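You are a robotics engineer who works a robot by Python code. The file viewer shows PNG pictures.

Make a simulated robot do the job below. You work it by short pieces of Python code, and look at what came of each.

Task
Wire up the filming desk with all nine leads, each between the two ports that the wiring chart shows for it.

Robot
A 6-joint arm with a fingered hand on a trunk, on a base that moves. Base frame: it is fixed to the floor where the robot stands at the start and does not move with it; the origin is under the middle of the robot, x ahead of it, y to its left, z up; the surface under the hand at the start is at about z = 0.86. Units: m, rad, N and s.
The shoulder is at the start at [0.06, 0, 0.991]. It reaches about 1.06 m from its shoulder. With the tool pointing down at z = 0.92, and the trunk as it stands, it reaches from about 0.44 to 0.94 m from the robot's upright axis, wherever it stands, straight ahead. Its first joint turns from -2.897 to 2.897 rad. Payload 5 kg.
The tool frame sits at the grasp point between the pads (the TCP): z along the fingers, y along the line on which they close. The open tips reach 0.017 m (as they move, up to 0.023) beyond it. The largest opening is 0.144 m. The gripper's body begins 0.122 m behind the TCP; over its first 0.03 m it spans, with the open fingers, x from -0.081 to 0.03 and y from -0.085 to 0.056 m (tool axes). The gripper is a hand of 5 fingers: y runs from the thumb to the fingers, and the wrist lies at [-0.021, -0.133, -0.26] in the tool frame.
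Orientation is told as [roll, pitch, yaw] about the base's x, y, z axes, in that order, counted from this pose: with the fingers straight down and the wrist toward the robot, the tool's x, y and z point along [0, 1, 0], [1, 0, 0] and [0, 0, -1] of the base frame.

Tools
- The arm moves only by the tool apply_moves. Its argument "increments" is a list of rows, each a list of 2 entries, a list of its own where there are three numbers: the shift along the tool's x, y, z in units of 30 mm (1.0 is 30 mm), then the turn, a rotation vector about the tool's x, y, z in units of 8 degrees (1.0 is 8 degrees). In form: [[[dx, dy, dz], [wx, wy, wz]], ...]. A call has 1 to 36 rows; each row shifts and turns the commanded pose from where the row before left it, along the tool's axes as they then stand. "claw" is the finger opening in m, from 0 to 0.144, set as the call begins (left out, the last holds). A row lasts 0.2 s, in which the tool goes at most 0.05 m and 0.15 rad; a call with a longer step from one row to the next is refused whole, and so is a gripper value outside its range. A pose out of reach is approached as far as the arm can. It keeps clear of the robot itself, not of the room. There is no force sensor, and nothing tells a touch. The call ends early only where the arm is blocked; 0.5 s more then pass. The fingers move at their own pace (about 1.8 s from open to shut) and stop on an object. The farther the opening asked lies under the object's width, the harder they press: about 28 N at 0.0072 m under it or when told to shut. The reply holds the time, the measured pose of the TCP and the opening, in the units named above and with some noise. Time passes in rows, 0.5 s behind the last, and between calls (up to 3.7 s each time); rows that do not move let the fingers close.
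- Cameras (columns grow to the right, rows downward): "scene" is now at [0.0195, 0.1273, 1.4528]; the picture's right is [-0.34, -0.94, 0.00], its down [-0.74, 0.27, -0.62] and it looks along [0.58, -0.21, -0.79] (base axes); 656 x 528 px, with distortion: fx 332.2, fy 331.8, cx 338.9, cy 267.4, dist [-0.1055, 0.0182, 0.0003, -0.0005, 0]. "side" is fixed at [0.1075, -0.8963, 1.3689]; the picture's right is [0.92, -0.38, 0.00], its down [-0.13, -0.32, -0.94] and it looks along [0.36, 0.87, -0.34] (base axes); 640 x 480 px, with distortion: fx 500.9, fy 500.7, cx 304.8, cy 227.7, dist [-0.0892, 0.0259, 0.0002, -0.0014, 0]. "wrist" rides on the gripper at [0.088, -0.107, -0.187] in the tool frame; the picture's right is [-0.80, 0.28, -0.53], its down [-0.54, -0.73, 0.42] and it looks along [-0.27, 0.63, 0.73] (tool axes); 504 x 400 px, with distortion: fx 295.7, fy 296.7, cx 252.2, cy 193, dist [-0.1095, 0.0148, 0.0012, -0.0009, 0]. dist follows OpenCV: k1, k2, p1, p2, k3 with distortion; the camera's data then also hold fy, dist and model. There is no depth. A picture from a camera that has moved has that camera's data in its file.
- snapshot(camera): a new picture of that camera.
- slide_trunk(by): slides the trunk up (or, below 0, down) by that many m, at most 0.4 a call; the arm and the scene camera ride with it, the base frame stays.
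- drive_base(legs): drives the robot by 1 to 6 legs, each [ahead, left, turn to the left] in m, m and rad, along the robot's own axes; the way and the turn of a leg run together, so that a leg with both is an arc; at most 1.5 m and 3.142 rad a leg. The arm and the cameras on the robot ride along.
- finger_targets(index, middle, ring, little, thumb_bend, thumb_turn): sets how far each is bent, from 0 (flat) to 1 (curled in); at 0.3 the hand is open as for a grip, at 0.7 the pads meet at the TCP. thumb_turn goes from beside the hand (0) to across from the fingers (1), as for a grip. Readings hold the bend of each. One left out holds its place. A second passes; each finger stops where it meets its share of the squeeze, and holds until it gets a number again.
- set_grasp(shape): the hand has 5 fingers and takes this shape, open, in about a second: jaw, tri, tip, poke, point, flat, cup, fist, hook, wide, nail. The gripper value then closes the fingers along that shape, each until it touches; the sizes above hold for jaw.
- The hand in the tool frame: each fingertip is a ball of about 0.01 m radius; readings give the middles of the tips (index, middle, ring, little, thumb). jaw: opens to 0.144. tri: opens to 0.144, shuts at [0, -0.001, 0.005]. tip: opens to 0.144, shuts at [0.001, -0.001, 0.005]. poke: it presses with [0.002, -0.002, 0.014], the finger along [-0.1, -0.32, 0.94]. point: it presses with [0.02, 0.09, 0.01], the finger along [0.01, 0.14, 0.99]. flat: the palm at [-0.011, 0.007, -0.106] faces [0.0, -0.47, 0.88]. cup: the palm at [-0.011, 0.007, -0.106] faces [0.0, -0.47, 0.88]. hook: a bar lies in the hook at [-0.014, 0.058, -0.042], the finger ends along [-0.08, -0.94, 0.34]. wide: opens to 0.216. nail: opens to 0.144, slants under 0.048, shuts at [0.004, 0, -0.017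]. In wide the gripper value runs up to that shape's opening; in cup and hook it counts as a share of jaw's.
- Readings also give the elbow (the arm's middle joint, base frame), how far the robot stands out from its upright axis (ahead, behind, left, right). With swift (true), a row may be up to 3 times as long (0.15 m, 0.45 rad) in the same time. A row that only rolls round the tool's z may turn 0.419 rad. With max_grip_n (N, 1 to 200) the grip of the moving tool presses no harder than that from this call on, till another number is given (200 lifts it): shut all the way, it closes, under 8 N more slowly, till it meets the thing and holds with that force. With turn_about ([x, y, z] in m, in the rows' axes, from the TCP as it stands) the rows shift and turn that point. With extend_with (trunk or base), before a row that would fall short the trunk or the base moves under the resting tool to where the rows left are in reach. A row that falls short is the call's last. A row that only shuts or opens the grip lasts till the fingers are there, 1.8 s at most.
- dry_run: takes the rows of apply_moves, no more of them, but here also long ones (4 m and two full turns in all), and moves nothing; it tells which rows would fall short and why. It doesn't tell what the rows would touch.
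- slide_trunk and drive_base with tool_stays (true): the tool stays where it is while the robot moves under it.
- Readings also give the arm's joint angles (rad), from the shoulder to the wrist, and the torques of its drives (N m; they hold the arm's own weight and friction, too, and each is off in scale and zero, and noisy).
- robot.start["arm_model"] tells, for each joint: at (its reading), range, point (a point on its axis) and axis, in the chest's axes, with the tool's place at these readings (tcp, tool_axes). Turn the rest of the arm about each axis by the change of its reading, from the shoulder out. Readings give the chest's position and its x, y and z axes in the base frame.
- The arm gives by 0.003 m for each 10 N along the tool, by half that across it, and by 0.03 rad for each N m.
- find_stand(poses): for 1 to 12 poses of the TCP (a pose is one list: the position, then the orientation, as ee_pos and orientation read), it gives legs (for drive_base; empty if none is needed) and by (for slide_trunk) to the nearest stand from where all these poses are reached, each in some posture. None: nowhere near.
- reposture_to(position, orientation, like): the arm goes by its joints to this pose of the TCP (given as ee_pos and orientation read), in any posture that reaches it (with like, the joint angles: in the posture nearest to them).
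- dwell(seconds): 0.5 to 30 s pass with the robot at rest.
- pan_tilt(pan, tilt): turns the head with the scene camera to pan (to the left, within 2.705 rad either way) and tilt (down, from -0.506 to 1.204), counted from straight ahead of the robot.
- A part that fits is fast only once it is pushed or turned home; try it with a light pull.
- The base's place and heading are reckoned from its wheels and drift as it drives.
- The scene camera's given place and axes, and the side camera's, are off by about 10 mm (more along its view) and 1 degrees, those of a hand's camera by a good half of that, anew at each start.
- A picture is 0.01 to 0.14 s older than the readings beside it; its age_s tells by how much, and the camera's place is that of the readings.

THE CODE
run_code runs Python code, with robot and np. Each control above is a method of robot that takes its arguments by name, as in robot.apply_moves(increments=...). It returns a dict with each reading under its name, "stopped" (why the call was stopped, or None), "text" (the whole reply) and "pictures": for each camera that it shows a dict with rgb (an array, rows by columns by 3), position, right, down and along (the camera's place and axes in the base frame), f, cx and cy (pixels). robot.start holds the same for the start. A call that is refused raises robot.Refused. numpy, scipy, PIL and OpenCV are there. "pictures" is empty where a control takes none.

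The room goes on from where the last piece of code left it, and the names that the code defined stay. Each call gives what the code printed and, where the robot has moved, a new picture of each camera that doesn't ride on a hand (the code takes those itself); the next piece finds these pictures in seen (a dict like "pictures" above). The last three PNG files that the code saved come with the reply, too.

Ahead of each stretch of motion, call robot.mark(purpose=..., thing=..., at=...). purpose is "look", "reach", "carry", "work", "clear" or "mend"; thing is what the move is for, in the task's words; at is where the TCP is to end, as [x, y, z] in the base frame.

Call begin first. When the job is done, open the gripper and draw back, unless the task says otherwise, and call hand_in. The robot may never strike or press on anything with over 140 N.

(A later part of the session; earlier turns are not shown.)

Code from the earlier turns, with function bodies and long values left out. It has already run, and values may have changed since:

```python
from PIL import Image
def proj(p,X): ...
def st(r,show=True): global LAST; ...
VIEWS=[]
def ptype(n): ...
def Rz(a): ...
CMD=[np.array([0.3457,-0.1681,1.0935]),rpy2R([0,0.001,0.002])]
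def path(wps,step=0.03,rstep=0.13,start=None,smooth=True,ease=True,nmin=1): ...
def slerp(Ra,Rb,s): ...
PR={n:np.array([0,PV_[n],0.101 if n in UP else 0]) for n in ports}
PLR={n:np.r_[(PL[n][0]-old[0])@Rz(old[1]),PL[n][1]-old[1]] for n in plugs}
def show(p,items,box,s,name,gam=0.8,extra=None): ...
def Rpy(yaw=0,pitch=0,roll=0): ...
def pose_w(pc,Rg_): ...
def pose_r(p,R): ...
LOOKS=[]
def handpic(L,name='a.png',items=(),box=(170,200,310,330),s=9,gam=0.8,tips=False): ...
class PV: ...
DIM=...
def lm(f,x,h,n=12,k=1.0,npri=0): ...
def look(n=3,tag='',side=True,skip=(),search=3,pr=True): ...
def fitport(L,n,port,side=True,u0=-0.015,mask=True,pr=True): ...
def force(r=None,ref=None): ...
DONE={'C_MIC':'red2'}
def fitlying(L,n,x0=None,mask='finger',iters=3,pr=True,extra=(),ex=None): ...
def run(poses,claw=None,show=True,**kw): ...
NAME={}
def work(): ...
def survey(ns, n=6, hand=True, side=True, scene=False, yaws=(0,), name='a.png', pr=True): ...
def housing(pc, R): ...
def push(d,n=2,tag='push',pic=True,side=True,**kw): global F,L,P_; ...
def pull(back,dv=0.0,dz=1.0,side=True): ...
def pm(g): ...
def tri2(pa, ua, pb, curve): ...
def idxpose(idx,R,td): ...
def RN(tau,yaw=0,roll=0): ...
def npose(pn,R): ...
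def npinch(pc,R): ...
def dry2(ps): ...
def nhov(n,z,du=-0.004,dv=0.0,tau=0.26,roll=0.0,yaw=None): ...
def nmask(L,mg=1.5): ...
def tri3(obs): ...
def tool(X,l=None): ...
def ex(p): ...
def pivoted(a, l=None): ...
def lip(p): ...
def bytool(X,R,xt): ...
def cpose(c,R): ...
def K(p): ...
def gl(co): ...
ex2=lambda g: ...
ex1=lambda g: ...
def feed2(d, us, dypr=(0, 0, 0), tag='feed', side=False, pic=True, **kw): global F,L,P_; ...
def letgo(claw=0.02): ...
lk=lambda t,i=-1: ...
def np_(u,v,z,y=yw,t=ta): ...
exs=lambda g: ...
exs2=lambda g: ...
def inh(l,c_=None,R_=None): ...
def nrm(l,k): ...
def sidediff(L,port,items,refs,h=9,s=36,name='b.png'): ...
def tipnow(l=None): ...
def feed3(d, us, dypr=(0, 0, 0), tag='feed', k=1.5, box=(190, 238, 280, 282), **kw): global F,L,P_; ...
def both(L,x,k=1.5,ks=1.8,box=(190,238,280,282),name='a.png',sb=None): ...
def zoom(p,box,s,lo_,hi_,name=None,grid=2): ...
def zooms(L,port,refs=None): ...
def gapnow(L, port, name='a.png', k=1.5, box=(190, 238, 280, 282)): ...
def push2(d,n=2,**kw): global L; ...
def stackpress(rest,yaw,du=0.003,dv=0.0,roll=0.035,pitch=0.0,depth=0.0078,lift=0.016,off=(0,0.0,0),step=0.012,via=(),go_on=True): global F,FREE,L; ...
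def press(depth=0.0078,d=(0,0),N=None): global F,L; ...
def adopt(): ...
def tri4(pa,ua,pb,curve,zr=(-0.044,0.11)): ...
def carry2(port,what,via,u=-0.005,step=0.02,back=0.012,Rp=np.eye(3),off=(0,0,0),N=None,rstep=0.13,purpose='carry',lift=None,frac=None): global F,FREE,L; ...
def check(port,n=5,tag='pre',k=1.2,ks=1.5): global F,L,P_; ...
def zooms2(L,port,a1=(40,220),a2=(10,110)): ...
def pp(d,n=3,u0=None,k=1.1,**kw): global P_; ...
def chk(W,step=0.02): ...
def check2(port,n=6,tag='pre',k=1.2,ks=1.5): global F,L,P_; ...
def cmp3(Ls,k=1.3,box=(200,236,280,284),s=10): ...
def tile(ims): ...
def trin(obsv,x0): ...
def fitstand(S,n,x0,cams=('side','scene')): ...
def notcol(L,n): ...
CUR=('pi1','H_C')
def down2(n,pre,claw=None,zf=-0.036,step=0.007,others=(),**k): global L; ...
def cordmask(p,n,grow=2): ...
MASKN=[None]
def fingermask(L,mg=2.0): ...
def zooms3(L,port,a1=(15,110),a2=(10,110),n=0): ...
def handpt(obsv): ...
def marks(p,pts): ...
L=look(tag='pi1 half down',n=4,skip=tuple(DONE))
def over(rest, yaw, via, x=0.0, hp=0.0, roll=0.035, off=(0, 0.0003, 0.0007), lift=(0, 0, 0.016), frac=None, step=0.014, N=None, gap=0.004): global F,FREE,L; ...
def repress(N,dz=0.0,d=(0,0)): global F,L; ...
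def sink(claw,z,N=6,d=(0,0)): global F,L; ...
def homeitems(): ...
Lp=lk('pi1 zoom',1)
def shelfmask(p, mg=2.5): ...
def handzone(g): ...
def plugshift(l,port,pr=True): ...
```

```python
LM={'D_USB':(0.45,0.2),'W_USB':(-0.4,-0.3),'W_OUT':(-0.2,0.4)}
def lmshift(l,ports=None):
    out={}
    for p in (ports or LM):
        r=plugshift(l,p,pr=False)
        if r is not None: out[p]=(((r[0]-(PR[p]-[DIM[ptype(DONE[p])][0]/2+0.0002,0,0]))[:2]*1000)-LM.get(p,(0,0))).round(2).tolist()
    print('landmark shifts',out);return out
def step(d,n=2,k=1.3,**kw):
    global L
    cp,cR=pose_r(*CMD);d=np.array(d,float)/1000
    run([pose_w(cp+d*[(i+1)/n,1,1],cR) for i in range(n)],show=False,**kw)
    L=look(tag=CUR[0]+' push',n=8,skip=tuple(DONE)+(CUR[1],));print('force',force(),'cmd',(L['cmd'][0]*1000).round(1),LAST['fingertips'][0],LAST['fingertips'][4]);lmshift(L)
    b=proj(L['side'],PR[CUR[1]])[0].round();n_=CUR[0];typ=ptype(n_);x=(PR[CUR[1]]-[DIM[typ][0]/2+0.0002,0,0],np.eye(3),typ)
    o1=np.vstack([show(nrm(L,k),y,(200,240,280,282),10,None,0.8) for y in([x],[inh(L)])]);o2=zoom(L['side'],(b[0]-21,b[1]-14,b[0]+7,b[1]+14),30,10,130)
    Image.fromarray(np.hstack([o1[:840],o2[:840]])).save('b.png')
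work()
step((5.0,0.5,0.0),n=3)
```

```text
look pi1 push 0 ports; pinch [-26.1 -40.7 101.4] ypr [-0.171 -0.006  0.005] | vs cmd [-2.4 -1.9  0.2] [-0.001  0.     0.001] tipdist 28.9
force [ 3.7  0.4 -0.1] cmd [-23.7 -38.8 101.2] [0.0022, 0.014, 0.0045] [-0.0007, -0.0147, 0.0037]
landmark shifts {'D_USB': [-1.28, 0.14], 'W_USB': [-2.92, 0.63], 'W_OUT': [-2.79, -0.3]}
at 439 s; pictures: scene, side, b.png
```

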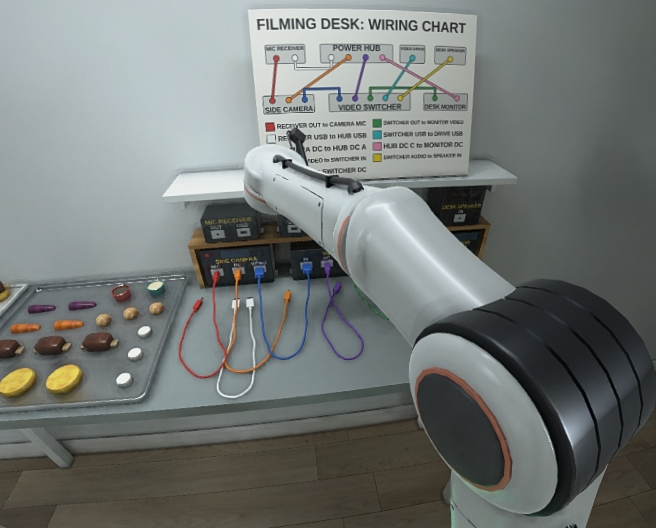

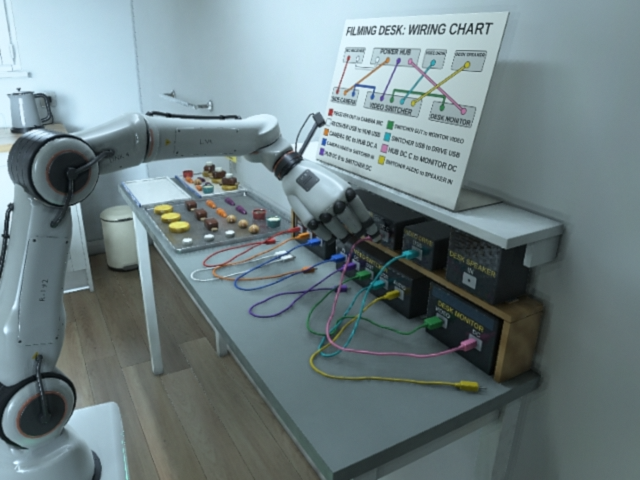

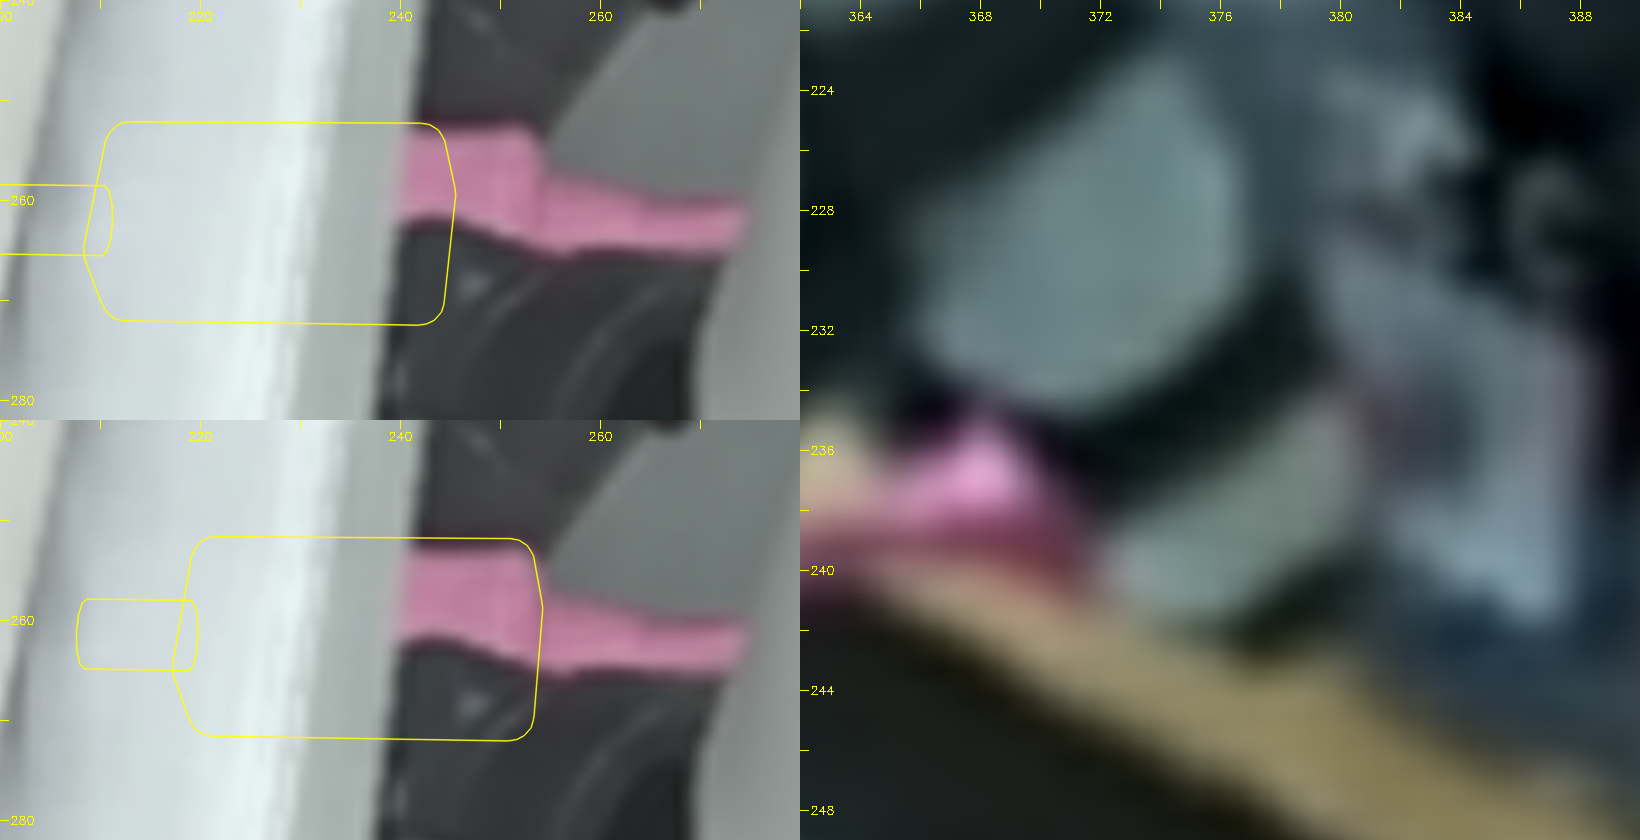

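```python
step((7.5,0.9,-0.6),n=3)
```

```text
look pi1 push 0 ports; pinch [-20.2 -38.4 100.6] ypr [-0.173 -0.005  0.005] | vs cmd [-4.1 -0.5  0.1] [-0.003  0.001  0.001] tipdist 26.3
force [ 7.9  1.1 -0.7] cmd [-16.2 -37.9 100.6] [0.0022, 0.014, 0.0045] [-0.0015, -0.012, 0.003]
landmark shifts {'D_USB': [-3.34, 1.68], 'W_USB': [0.64, 1.24], 'W_OUT': [-0.58, 0.35]}
at 440 s; pictures: scene, side, b.png
```

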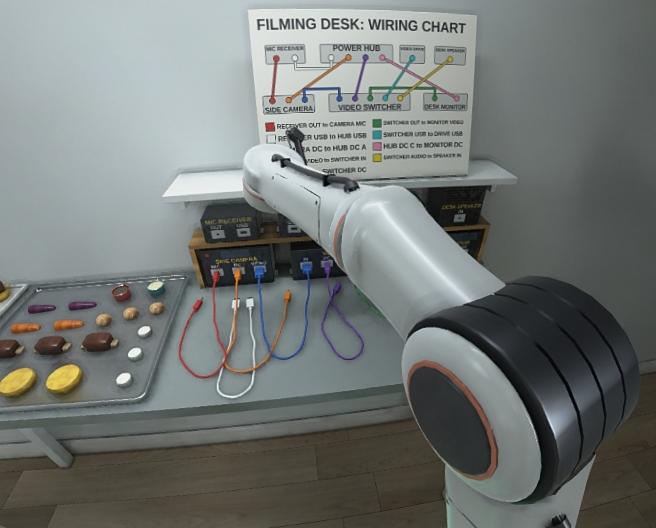

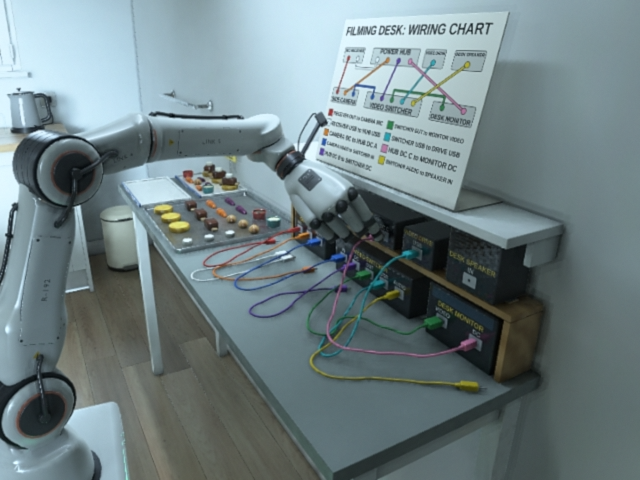

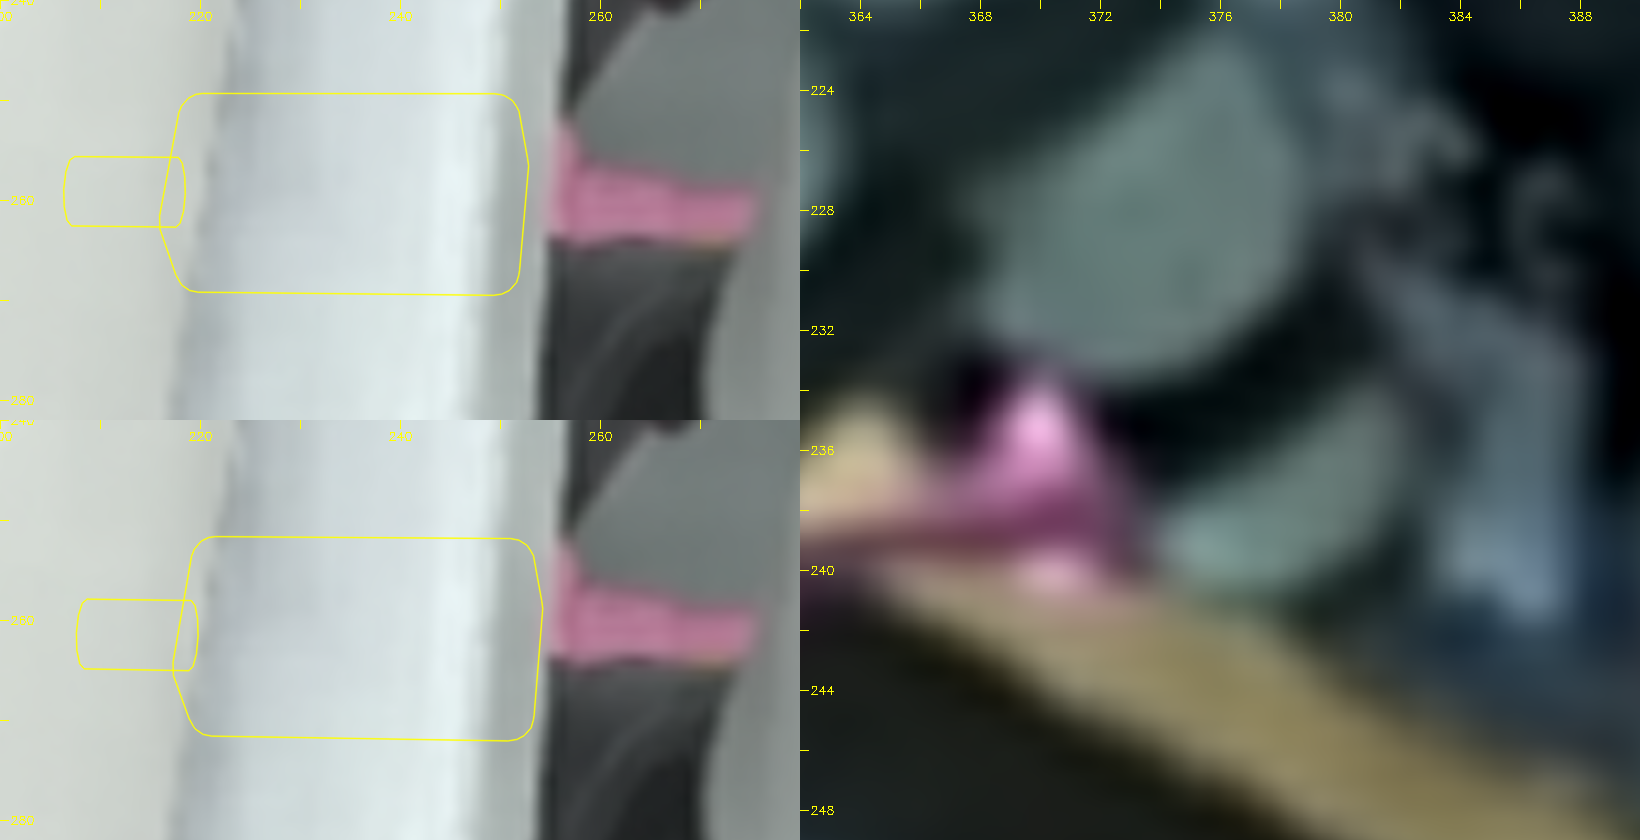

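```python
La=L
step((4.5,0.4,-0.8),n=2)
```

```text
look pi1 push 0 ports; pinch [-16.7 -38.2 101.2] ypr [-0.174 -0.006  0.005] | vs cmd [-5.  -0.7  1.4] [-0.004  0.001  0.   ] tipdist 27.3
force [10.6  1.1 -1.9] cmd [-11.7 -37.5  99.8] [0.0005, 0.015, 0.0066] [-0.0015, -0.012, 0.003]
landmark shifts {'D_USB': [-6.84, 1.08], 'W_OUT': [-1.15, 0.23]}
at 440 s; pictures: scene, side, b.png
```

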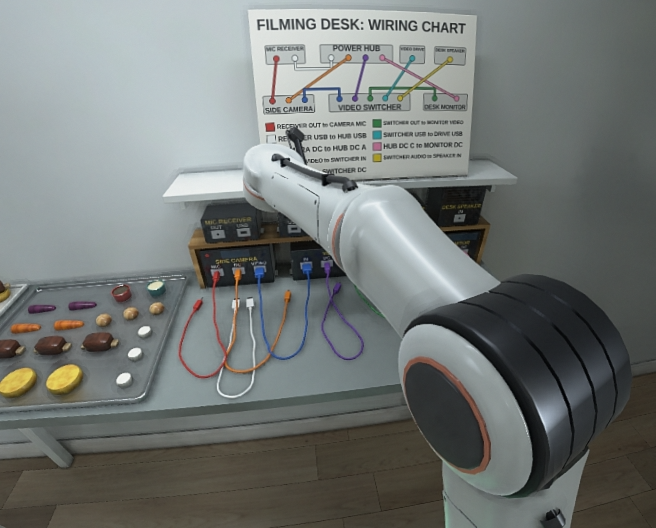

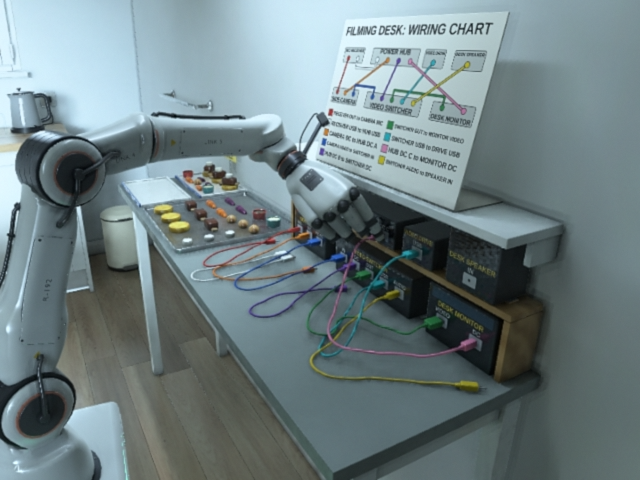

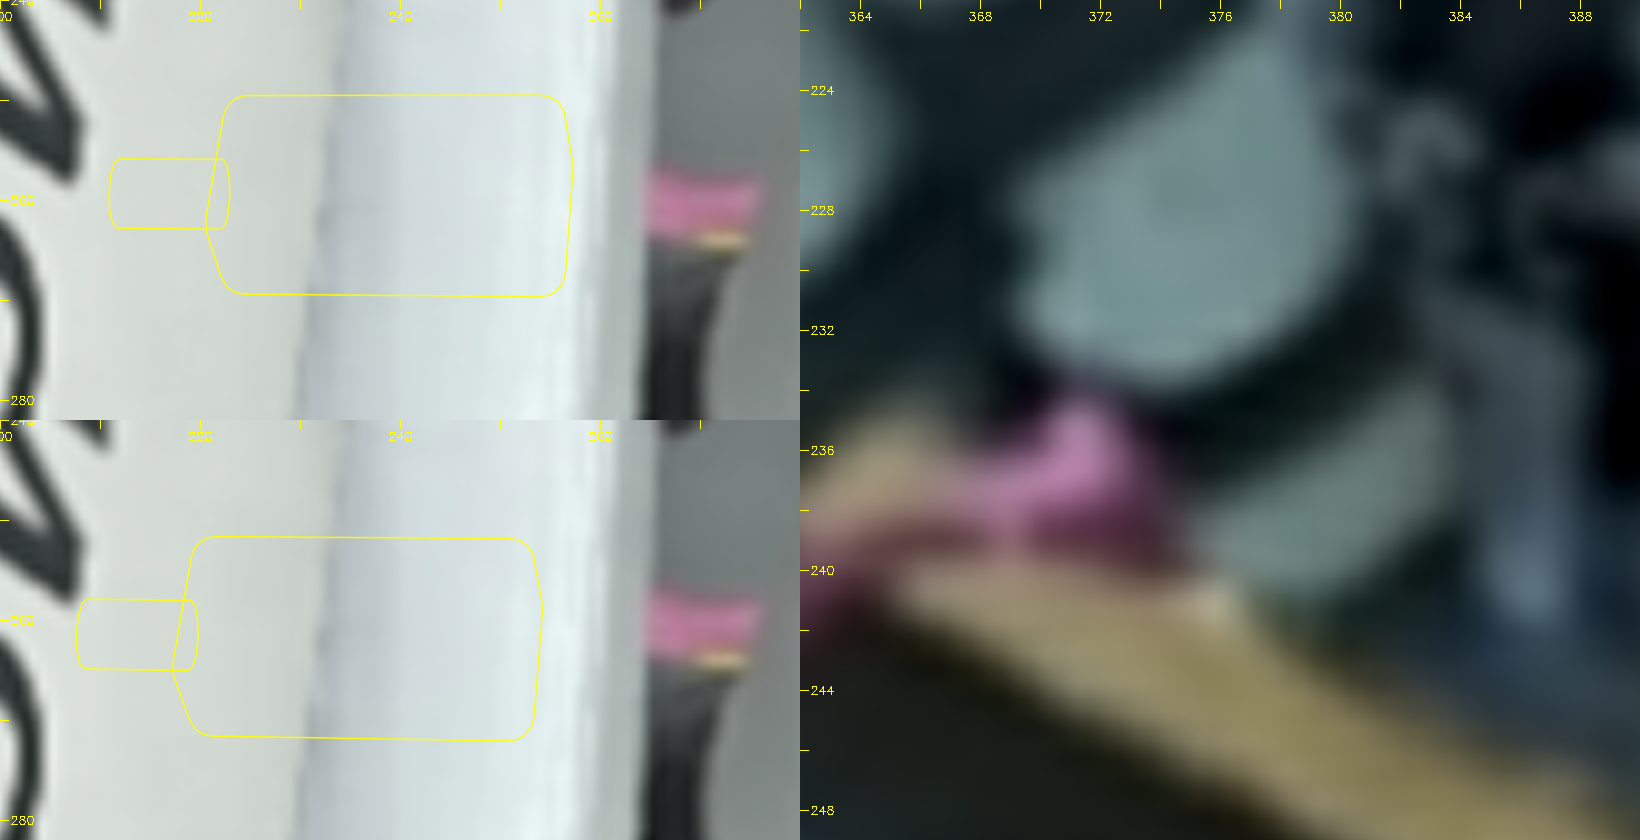

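```python
Lb=L
step((3.2,0.2,-0.3),n=2)
Lc=L
def sidecmp(Ls,port,s=26,name='a.png',box=(-22,-10,8,10),items=True):
    b=proj(Ls[0]['side'],PR[port])[0].round();typ=ptype(CUR[0]);x=(PR[port]-[DIM[typ][0]/2+0.0002,0,0],np.eye(3),typ);ims=[]
    for l in Ls:
        p=dict(l['side']);p['rgb']=np.clip((p['rgb']-10)*255/130,0,255);ims.append(show(p,[x] if items else [],np.tile(b,2)+box,s,None,1.0))
    while len(ims)<4: ims.append(ims[0]*0)
    Image.fromarray(tile(ims)).save(name)
sidecmp([La,Lb,Lc],'H_C')
```

```text
look pi1 push 0 ports; pinch [-16.1 -38.5 101.7] ypr [-0.174 -0.007  0.004] | vs cmd [-7.6 -1.2  2.3] [-0.004 -0.    -0.   ] tipdist 26.6
force [15.2  1.1 -2.2] cmd [ -8.5 -37.3  99.5] [0.0005, 0.015, 0.0066] [-0.0036, -0.0111, 0.0034]
landmark shifts {'D_USB': [2.11, 0.34], 'W_OUT': [-0.63, -0.31]}
at 441 s; pictures: scene, side, b.png, a.png
```

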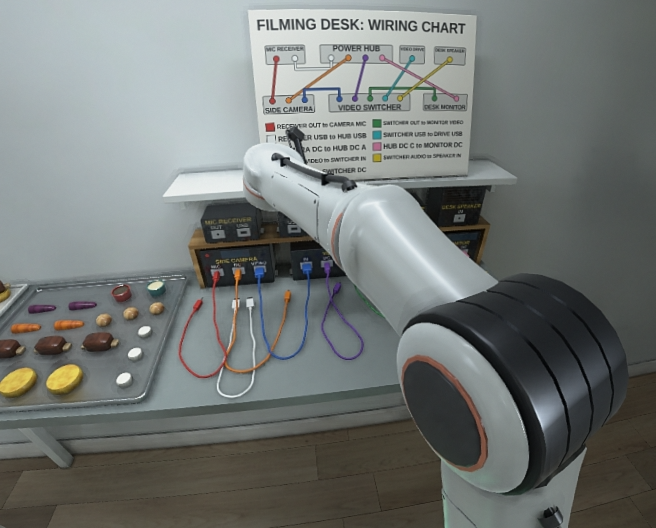

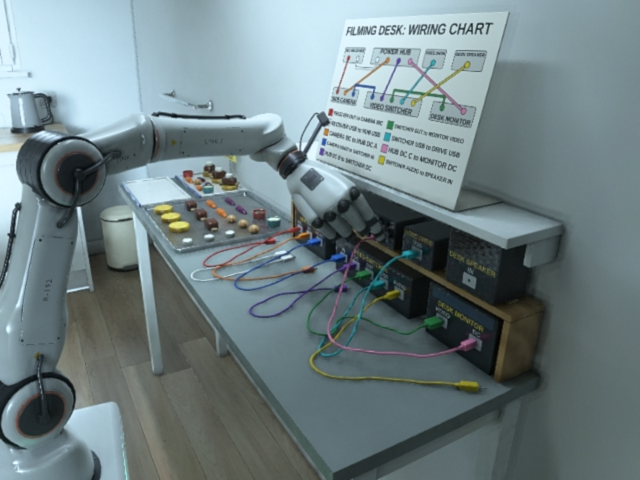

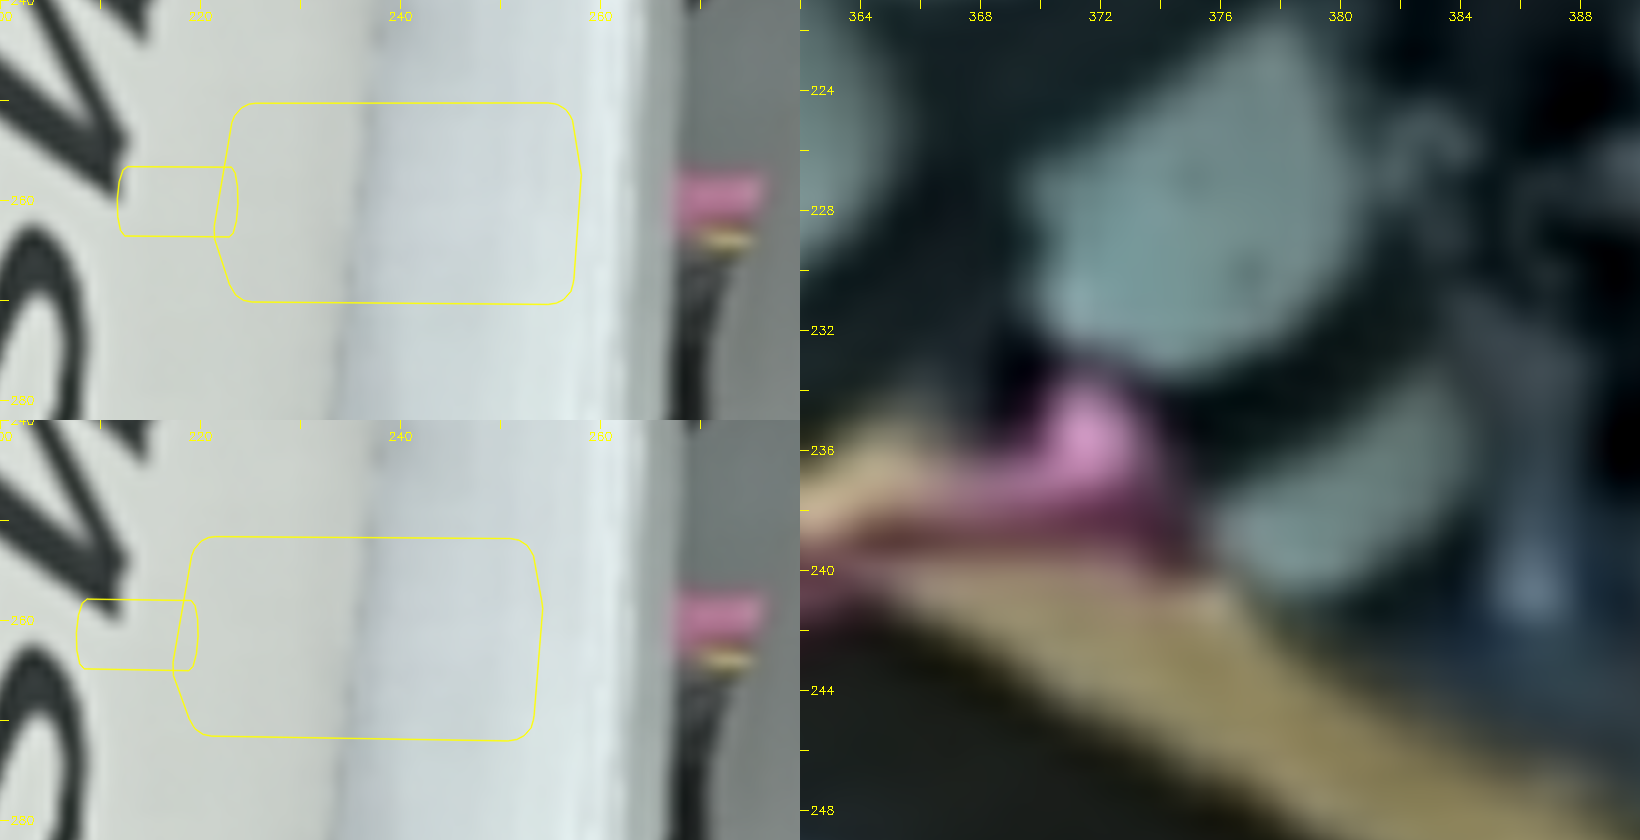

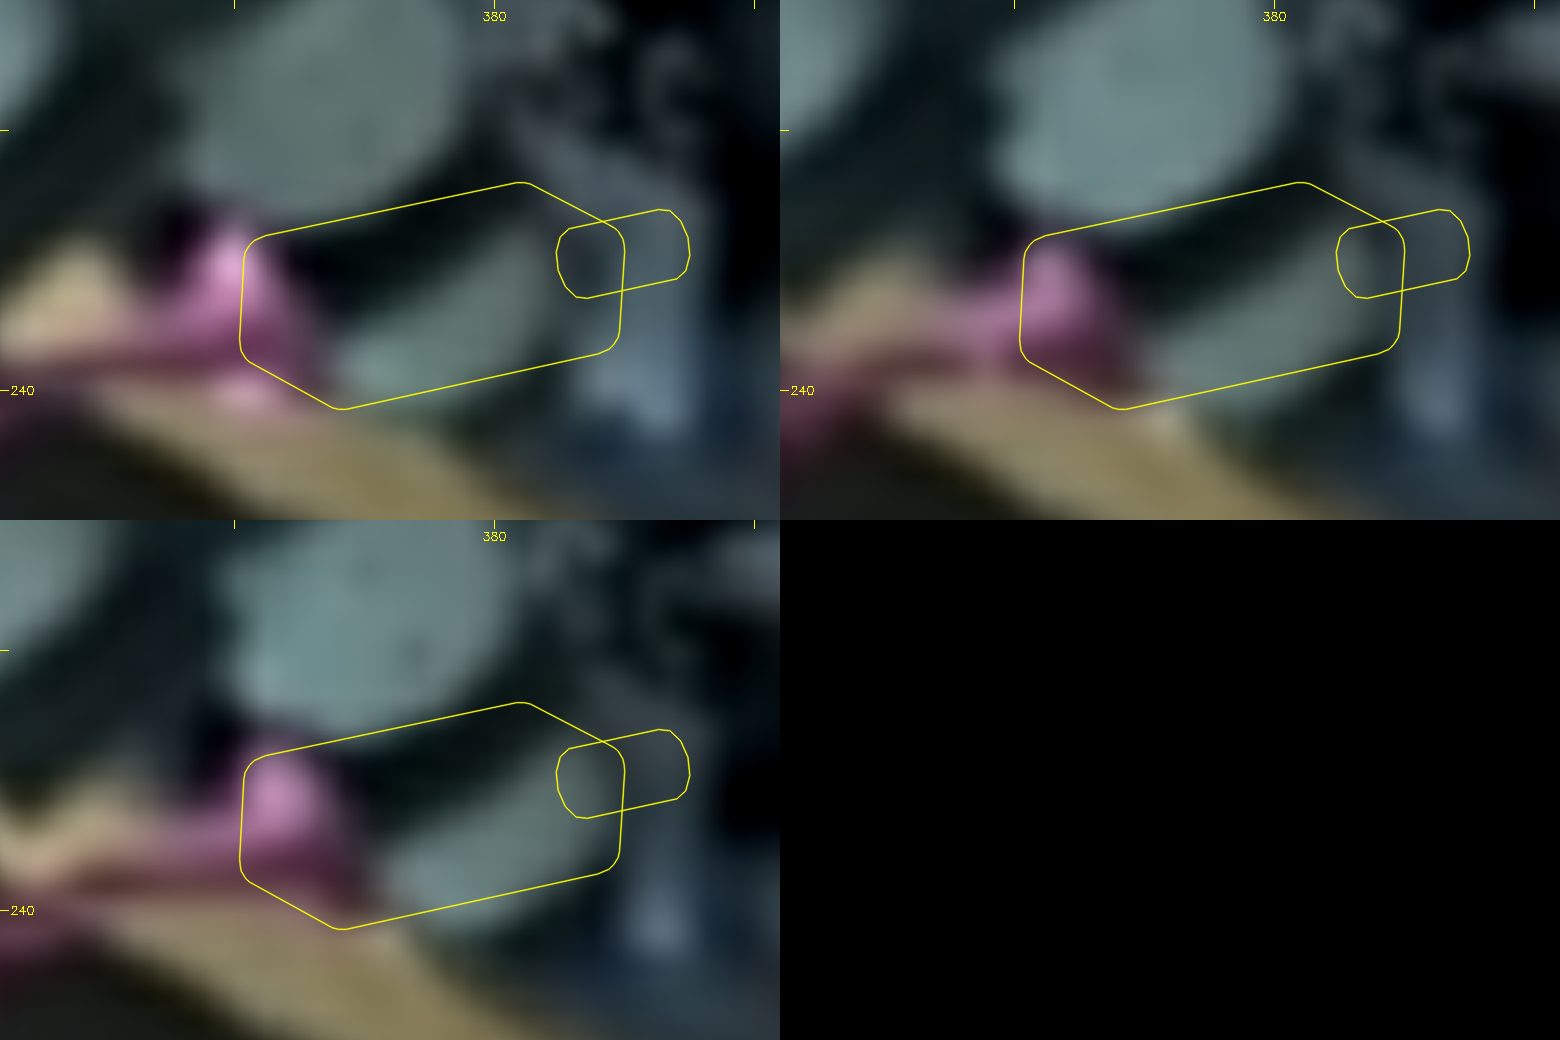

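```python
def pull2(back,dv=-1.3,dz=1.3):
    cp,cR=pose_r(*CMD)
    robot.mark(purpose='work',thing='light pull on '+NAME[CUR[0]]+' in '+CUR[1],at=pose_w(cp+[-back/1000,0,0],cR)[0].tolist())
    global L
    d=np.array([-back,dv,dz])/1000
    run([pose_w(cp+d*(i+1)/3,cR) for i in range(3)],show=False)
    L=look(tag=CUR[0]+' pull',n=8,skip=tuple(DONE)+(CUR[1],));print('force',force(),'cmd',(L['cmd'][0]*1000).round(1),LAST['fingertips'][0],LAST['fingertips'][4])
pull2(12.0)
sidecmp([La,Lb,Lc,L],'H_C')
```

```text
look pi1 pull 0 ports; pinch [-18.4 -39.  100.5] ypr [-0.166 -0.01   0.003] | vs cmd [ 2.1 -0.4 -0.3] [ 0.004 -0.003 -0.002] tipdist 27.3
force [-5.9 -0.3 -0.6] cmd [-20.5 -38.6 100.8] [0.0007, 0.0126, 0.0054] [-0.001, -0.0146, 0.0033]
at 442 s; pictures: scene, side, a.png
```

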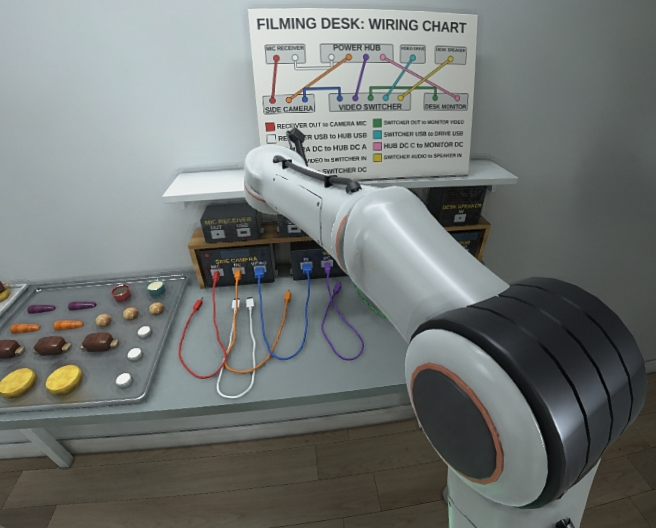

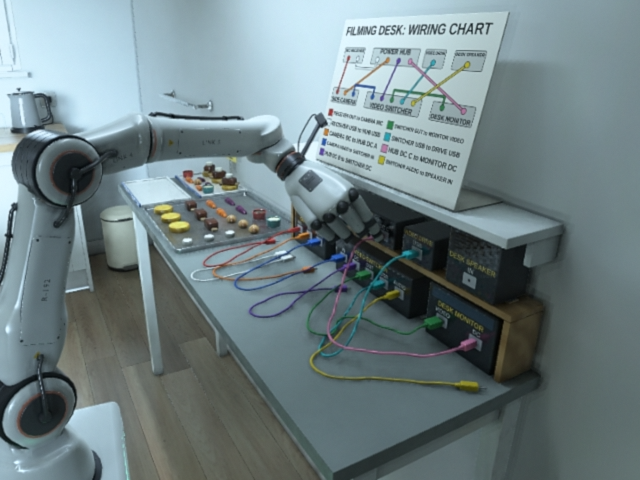

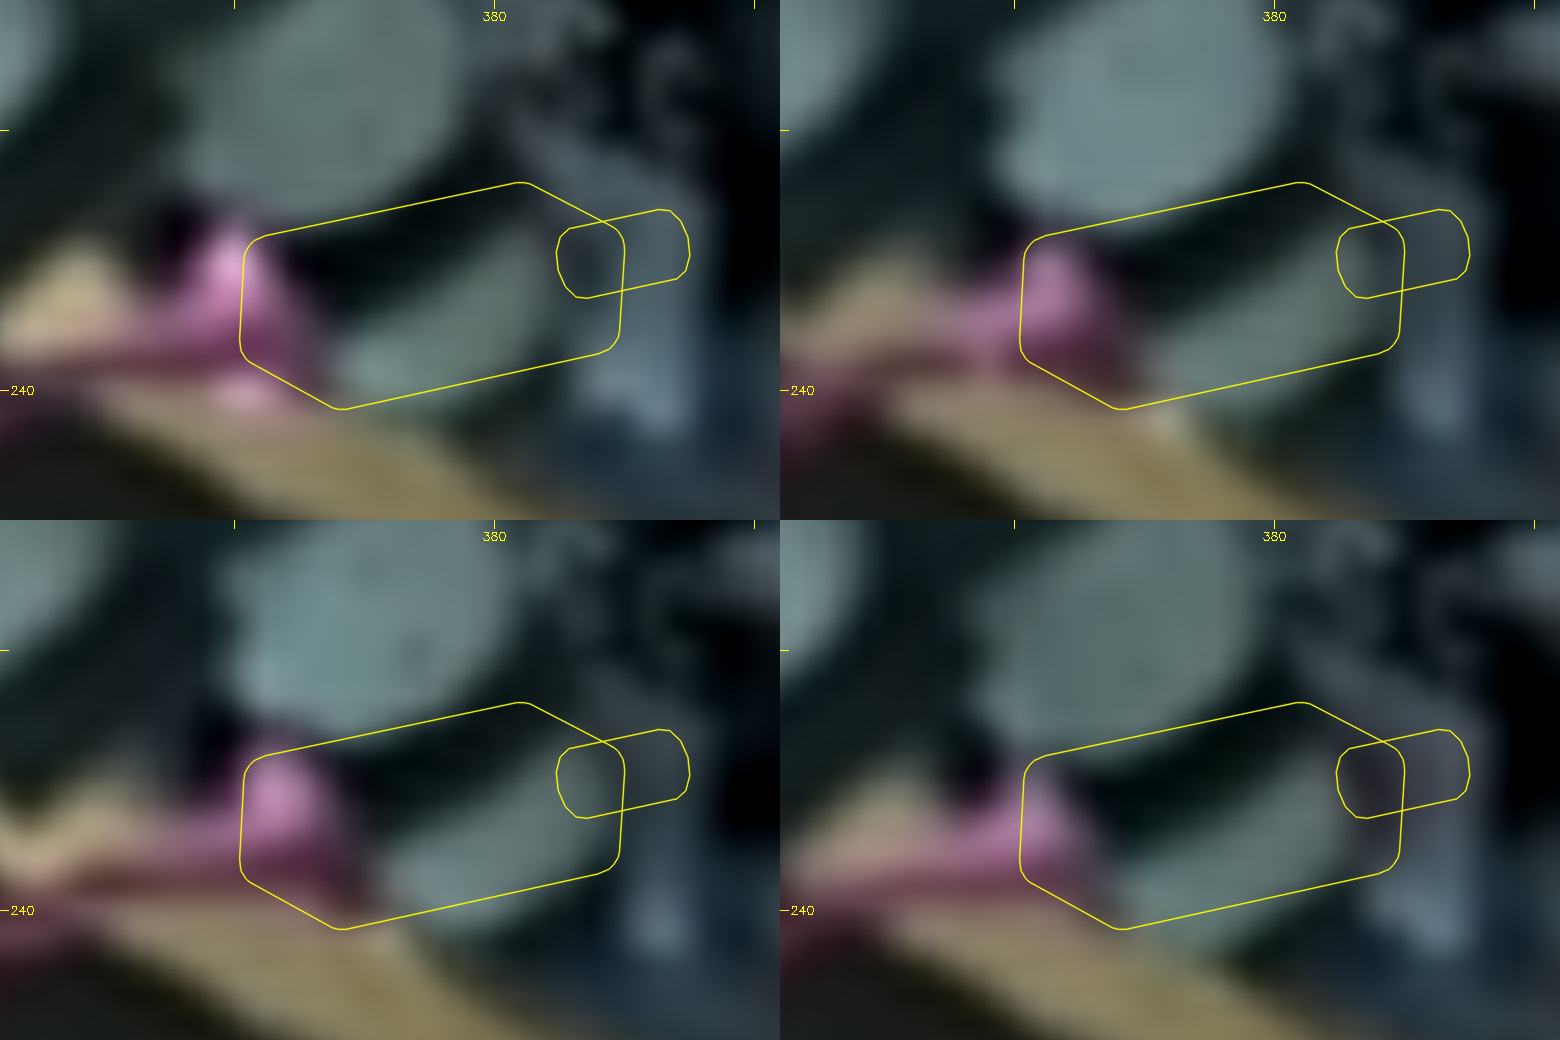

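```python
cp,cR=letgo(claw=0.02)
CUR=('pu1','H_B');Rh=Rpy(-0.05,0.0,0.06)
W=[(cp+[-0.022,0,0.017],cR),(np.array([-0.068,-0.005,0.100]),slerp(cR,Rh,0.5)),(np.array([-0.070,0.020,0.050]),Rh),(np.array([-0.062,0.024,0.010]),Rh)]
print(chk(W))
robot.mark(purpose='reach',thing='purple plug for H_B',at=pose_w(np.array([-0.057,0.034,-0.034]),Rh)[0].tolist())
ps=path([pose_w(*w) for w in W],step=0.02)
run(ps[:3],show=False);run(ps[3:],claw=0.012,show=False);FREE=LAST
L=look(tag='pu1 hover',n=5,skip=tuple(DONE))
PLR['pu1']=fitlying(L,'pu1',iters=4)
MASKN[0]='pu2';Pw=fitport(L,'pu2','W_DC',u0=-0.014,side=True,mask=False);MASKN[0]=None
handpic(L,'a.png',items=[(PLR['pu1'][:3],Rz(PLR['pu1'][3]),'dc'),(Pw['c'],Pw['R'],'dc')],box=(160,215,300,335),s=8,tips=True)
b=proj(L['side'],PR['H_C'])[0].round();p=dict(L['side']);p['rgb']=np.clip((p['rgb']-10)*255/150,0,255)
show(p,[(PR['H_C']-[0.01405,0,0],np.eye(3),'dc')],np.tile(b,2)+(-22,-10,8,10),30,'b.png',1.0);
```

```text
(11, np.float64(66.4))
look pu1 hover 3 ports; pinch [-62.7  24.6  10.3] ypr [-0.046 -0.     0.063] | vs cmd [-0.7  0.6  0.3] [ 0.004 -0.     0.003] tipdist 32.0
lying pu1 [-50.1  32.2 -37.8] -0.455 moved [ 2.24  0.07 -0.07] cost/n 2.5
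in port W_DC gap mm 1.85 ypr [-0.04  -0.052 -0.123] off [ 0.8 -0.2] cost 48.7
at 446 s; pictures: scene, side, a.png, b.png
```

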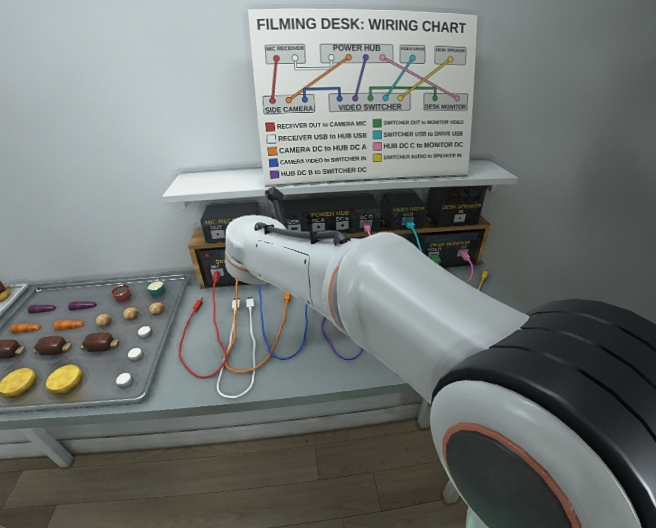

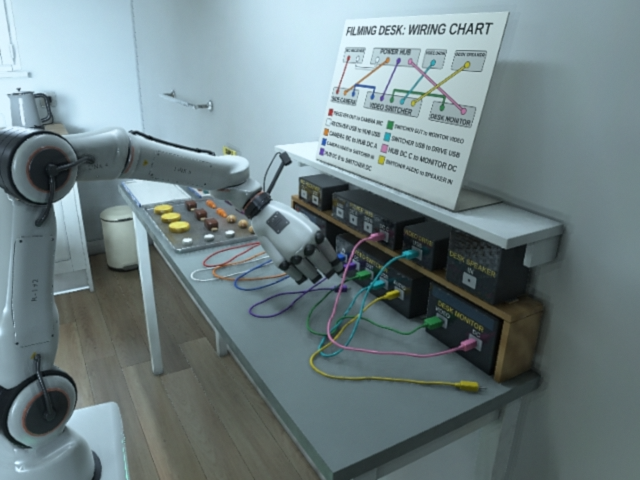

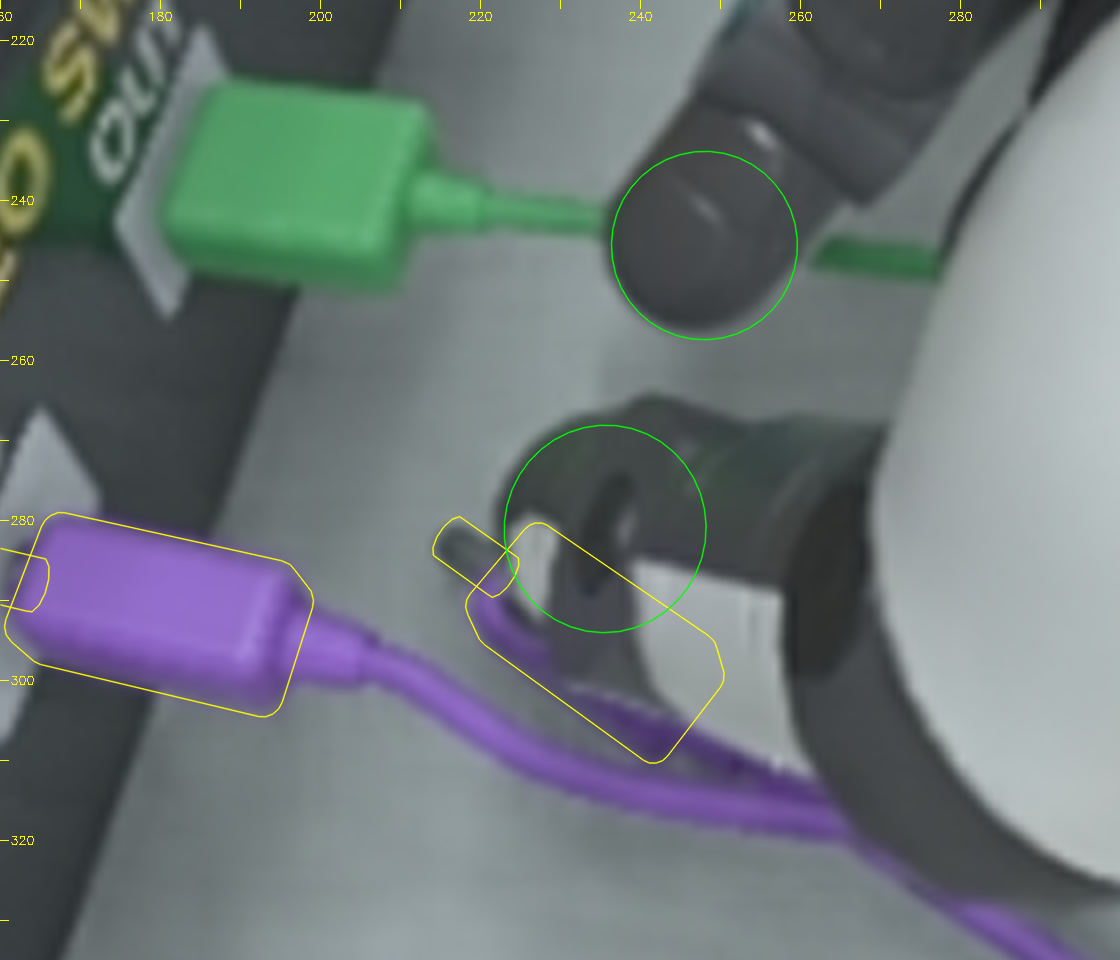

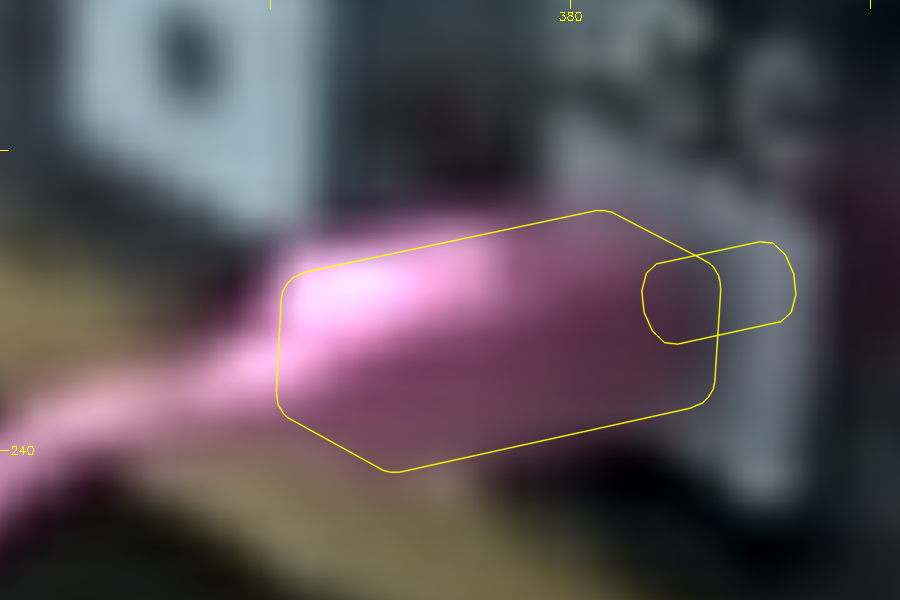

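```python
MASKN[0]='pu2'
ims=[]
for l in (lk('pu2 pull'),lk('pi1 cord hover'),lk('pi1 hover'),L):
    print(l['tag'],list(VIEWS[l['i']]['ob']));P1=fitport(l,'pu2','W_DC',u0=-0.014,side=False,mask=(l['tag']=='pu2 pull'))
    c0=proj(l['cam'],PR['W_DC']-[0.012,0,0])[0]
    ims.append(show(nrm(l,1.2),[(PR['W_DC']-[0.01405,0,0],np.eye(3),'dc')],(c0[0]-32,c0[1]-25,c0[0]+32,c0[1]+25),12,None,0.8))
MASKN[0]=None
Image.fromarray(tile(ims)).save('a.png')
S=survey((),n=12,scene=True)
ims=[]
for port in('H_C','W_DC','W_OUT','M_DC'):
    n=DONE[port];typ=ptype(n);b=proj(S['side'],PR[port])[0].round();p=dict(S['side']);p['rgb']=np.clip((p['rgb']-10)*255/170,0,255)
    ims.append(show(p,[(PR[port]-[DIM[typ][0]/2+0.0002,0,0],np.eye(3),typ)],np.tile(b,2)+(-22,-10,8,10),26,None,1.0))
Image.fromarray(tile(ims)).save('b.png')
```

```text
pu2 pull ['H_C', 'D_USB', 'W_OUT', 'W_USB', 'W_AUD', 'M_DC']
in port W_DC gap mm 0.62 ypr [-0.027 -0.033 -0.194] off [ 0.3 -0.2] cost 27.5
pi1 cord hover ['H_B', 'H_C', 'S_IN']
in port W_DC gap mm 0.26 ypr [-0.034  0.011 -0.096] off [ 0.1 -0.2] cost 34.4
pi1 hover ['H_B', 'H_C', 'S_IN']
in port W_DC gap mm 0.45 ypr [-0.032  0.006 -0.08 ] off [ 0.  -0.1] cost 24.7
pu1 hover ['H_A', 'H_B', 'S_IN']
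in port W_DC gap mm 1.78 ypr [-0.038 -0.059 -0.127] off [ 0.7 -0.3] cost 32.1
at 446 s; pictures: a.png, b.png
```

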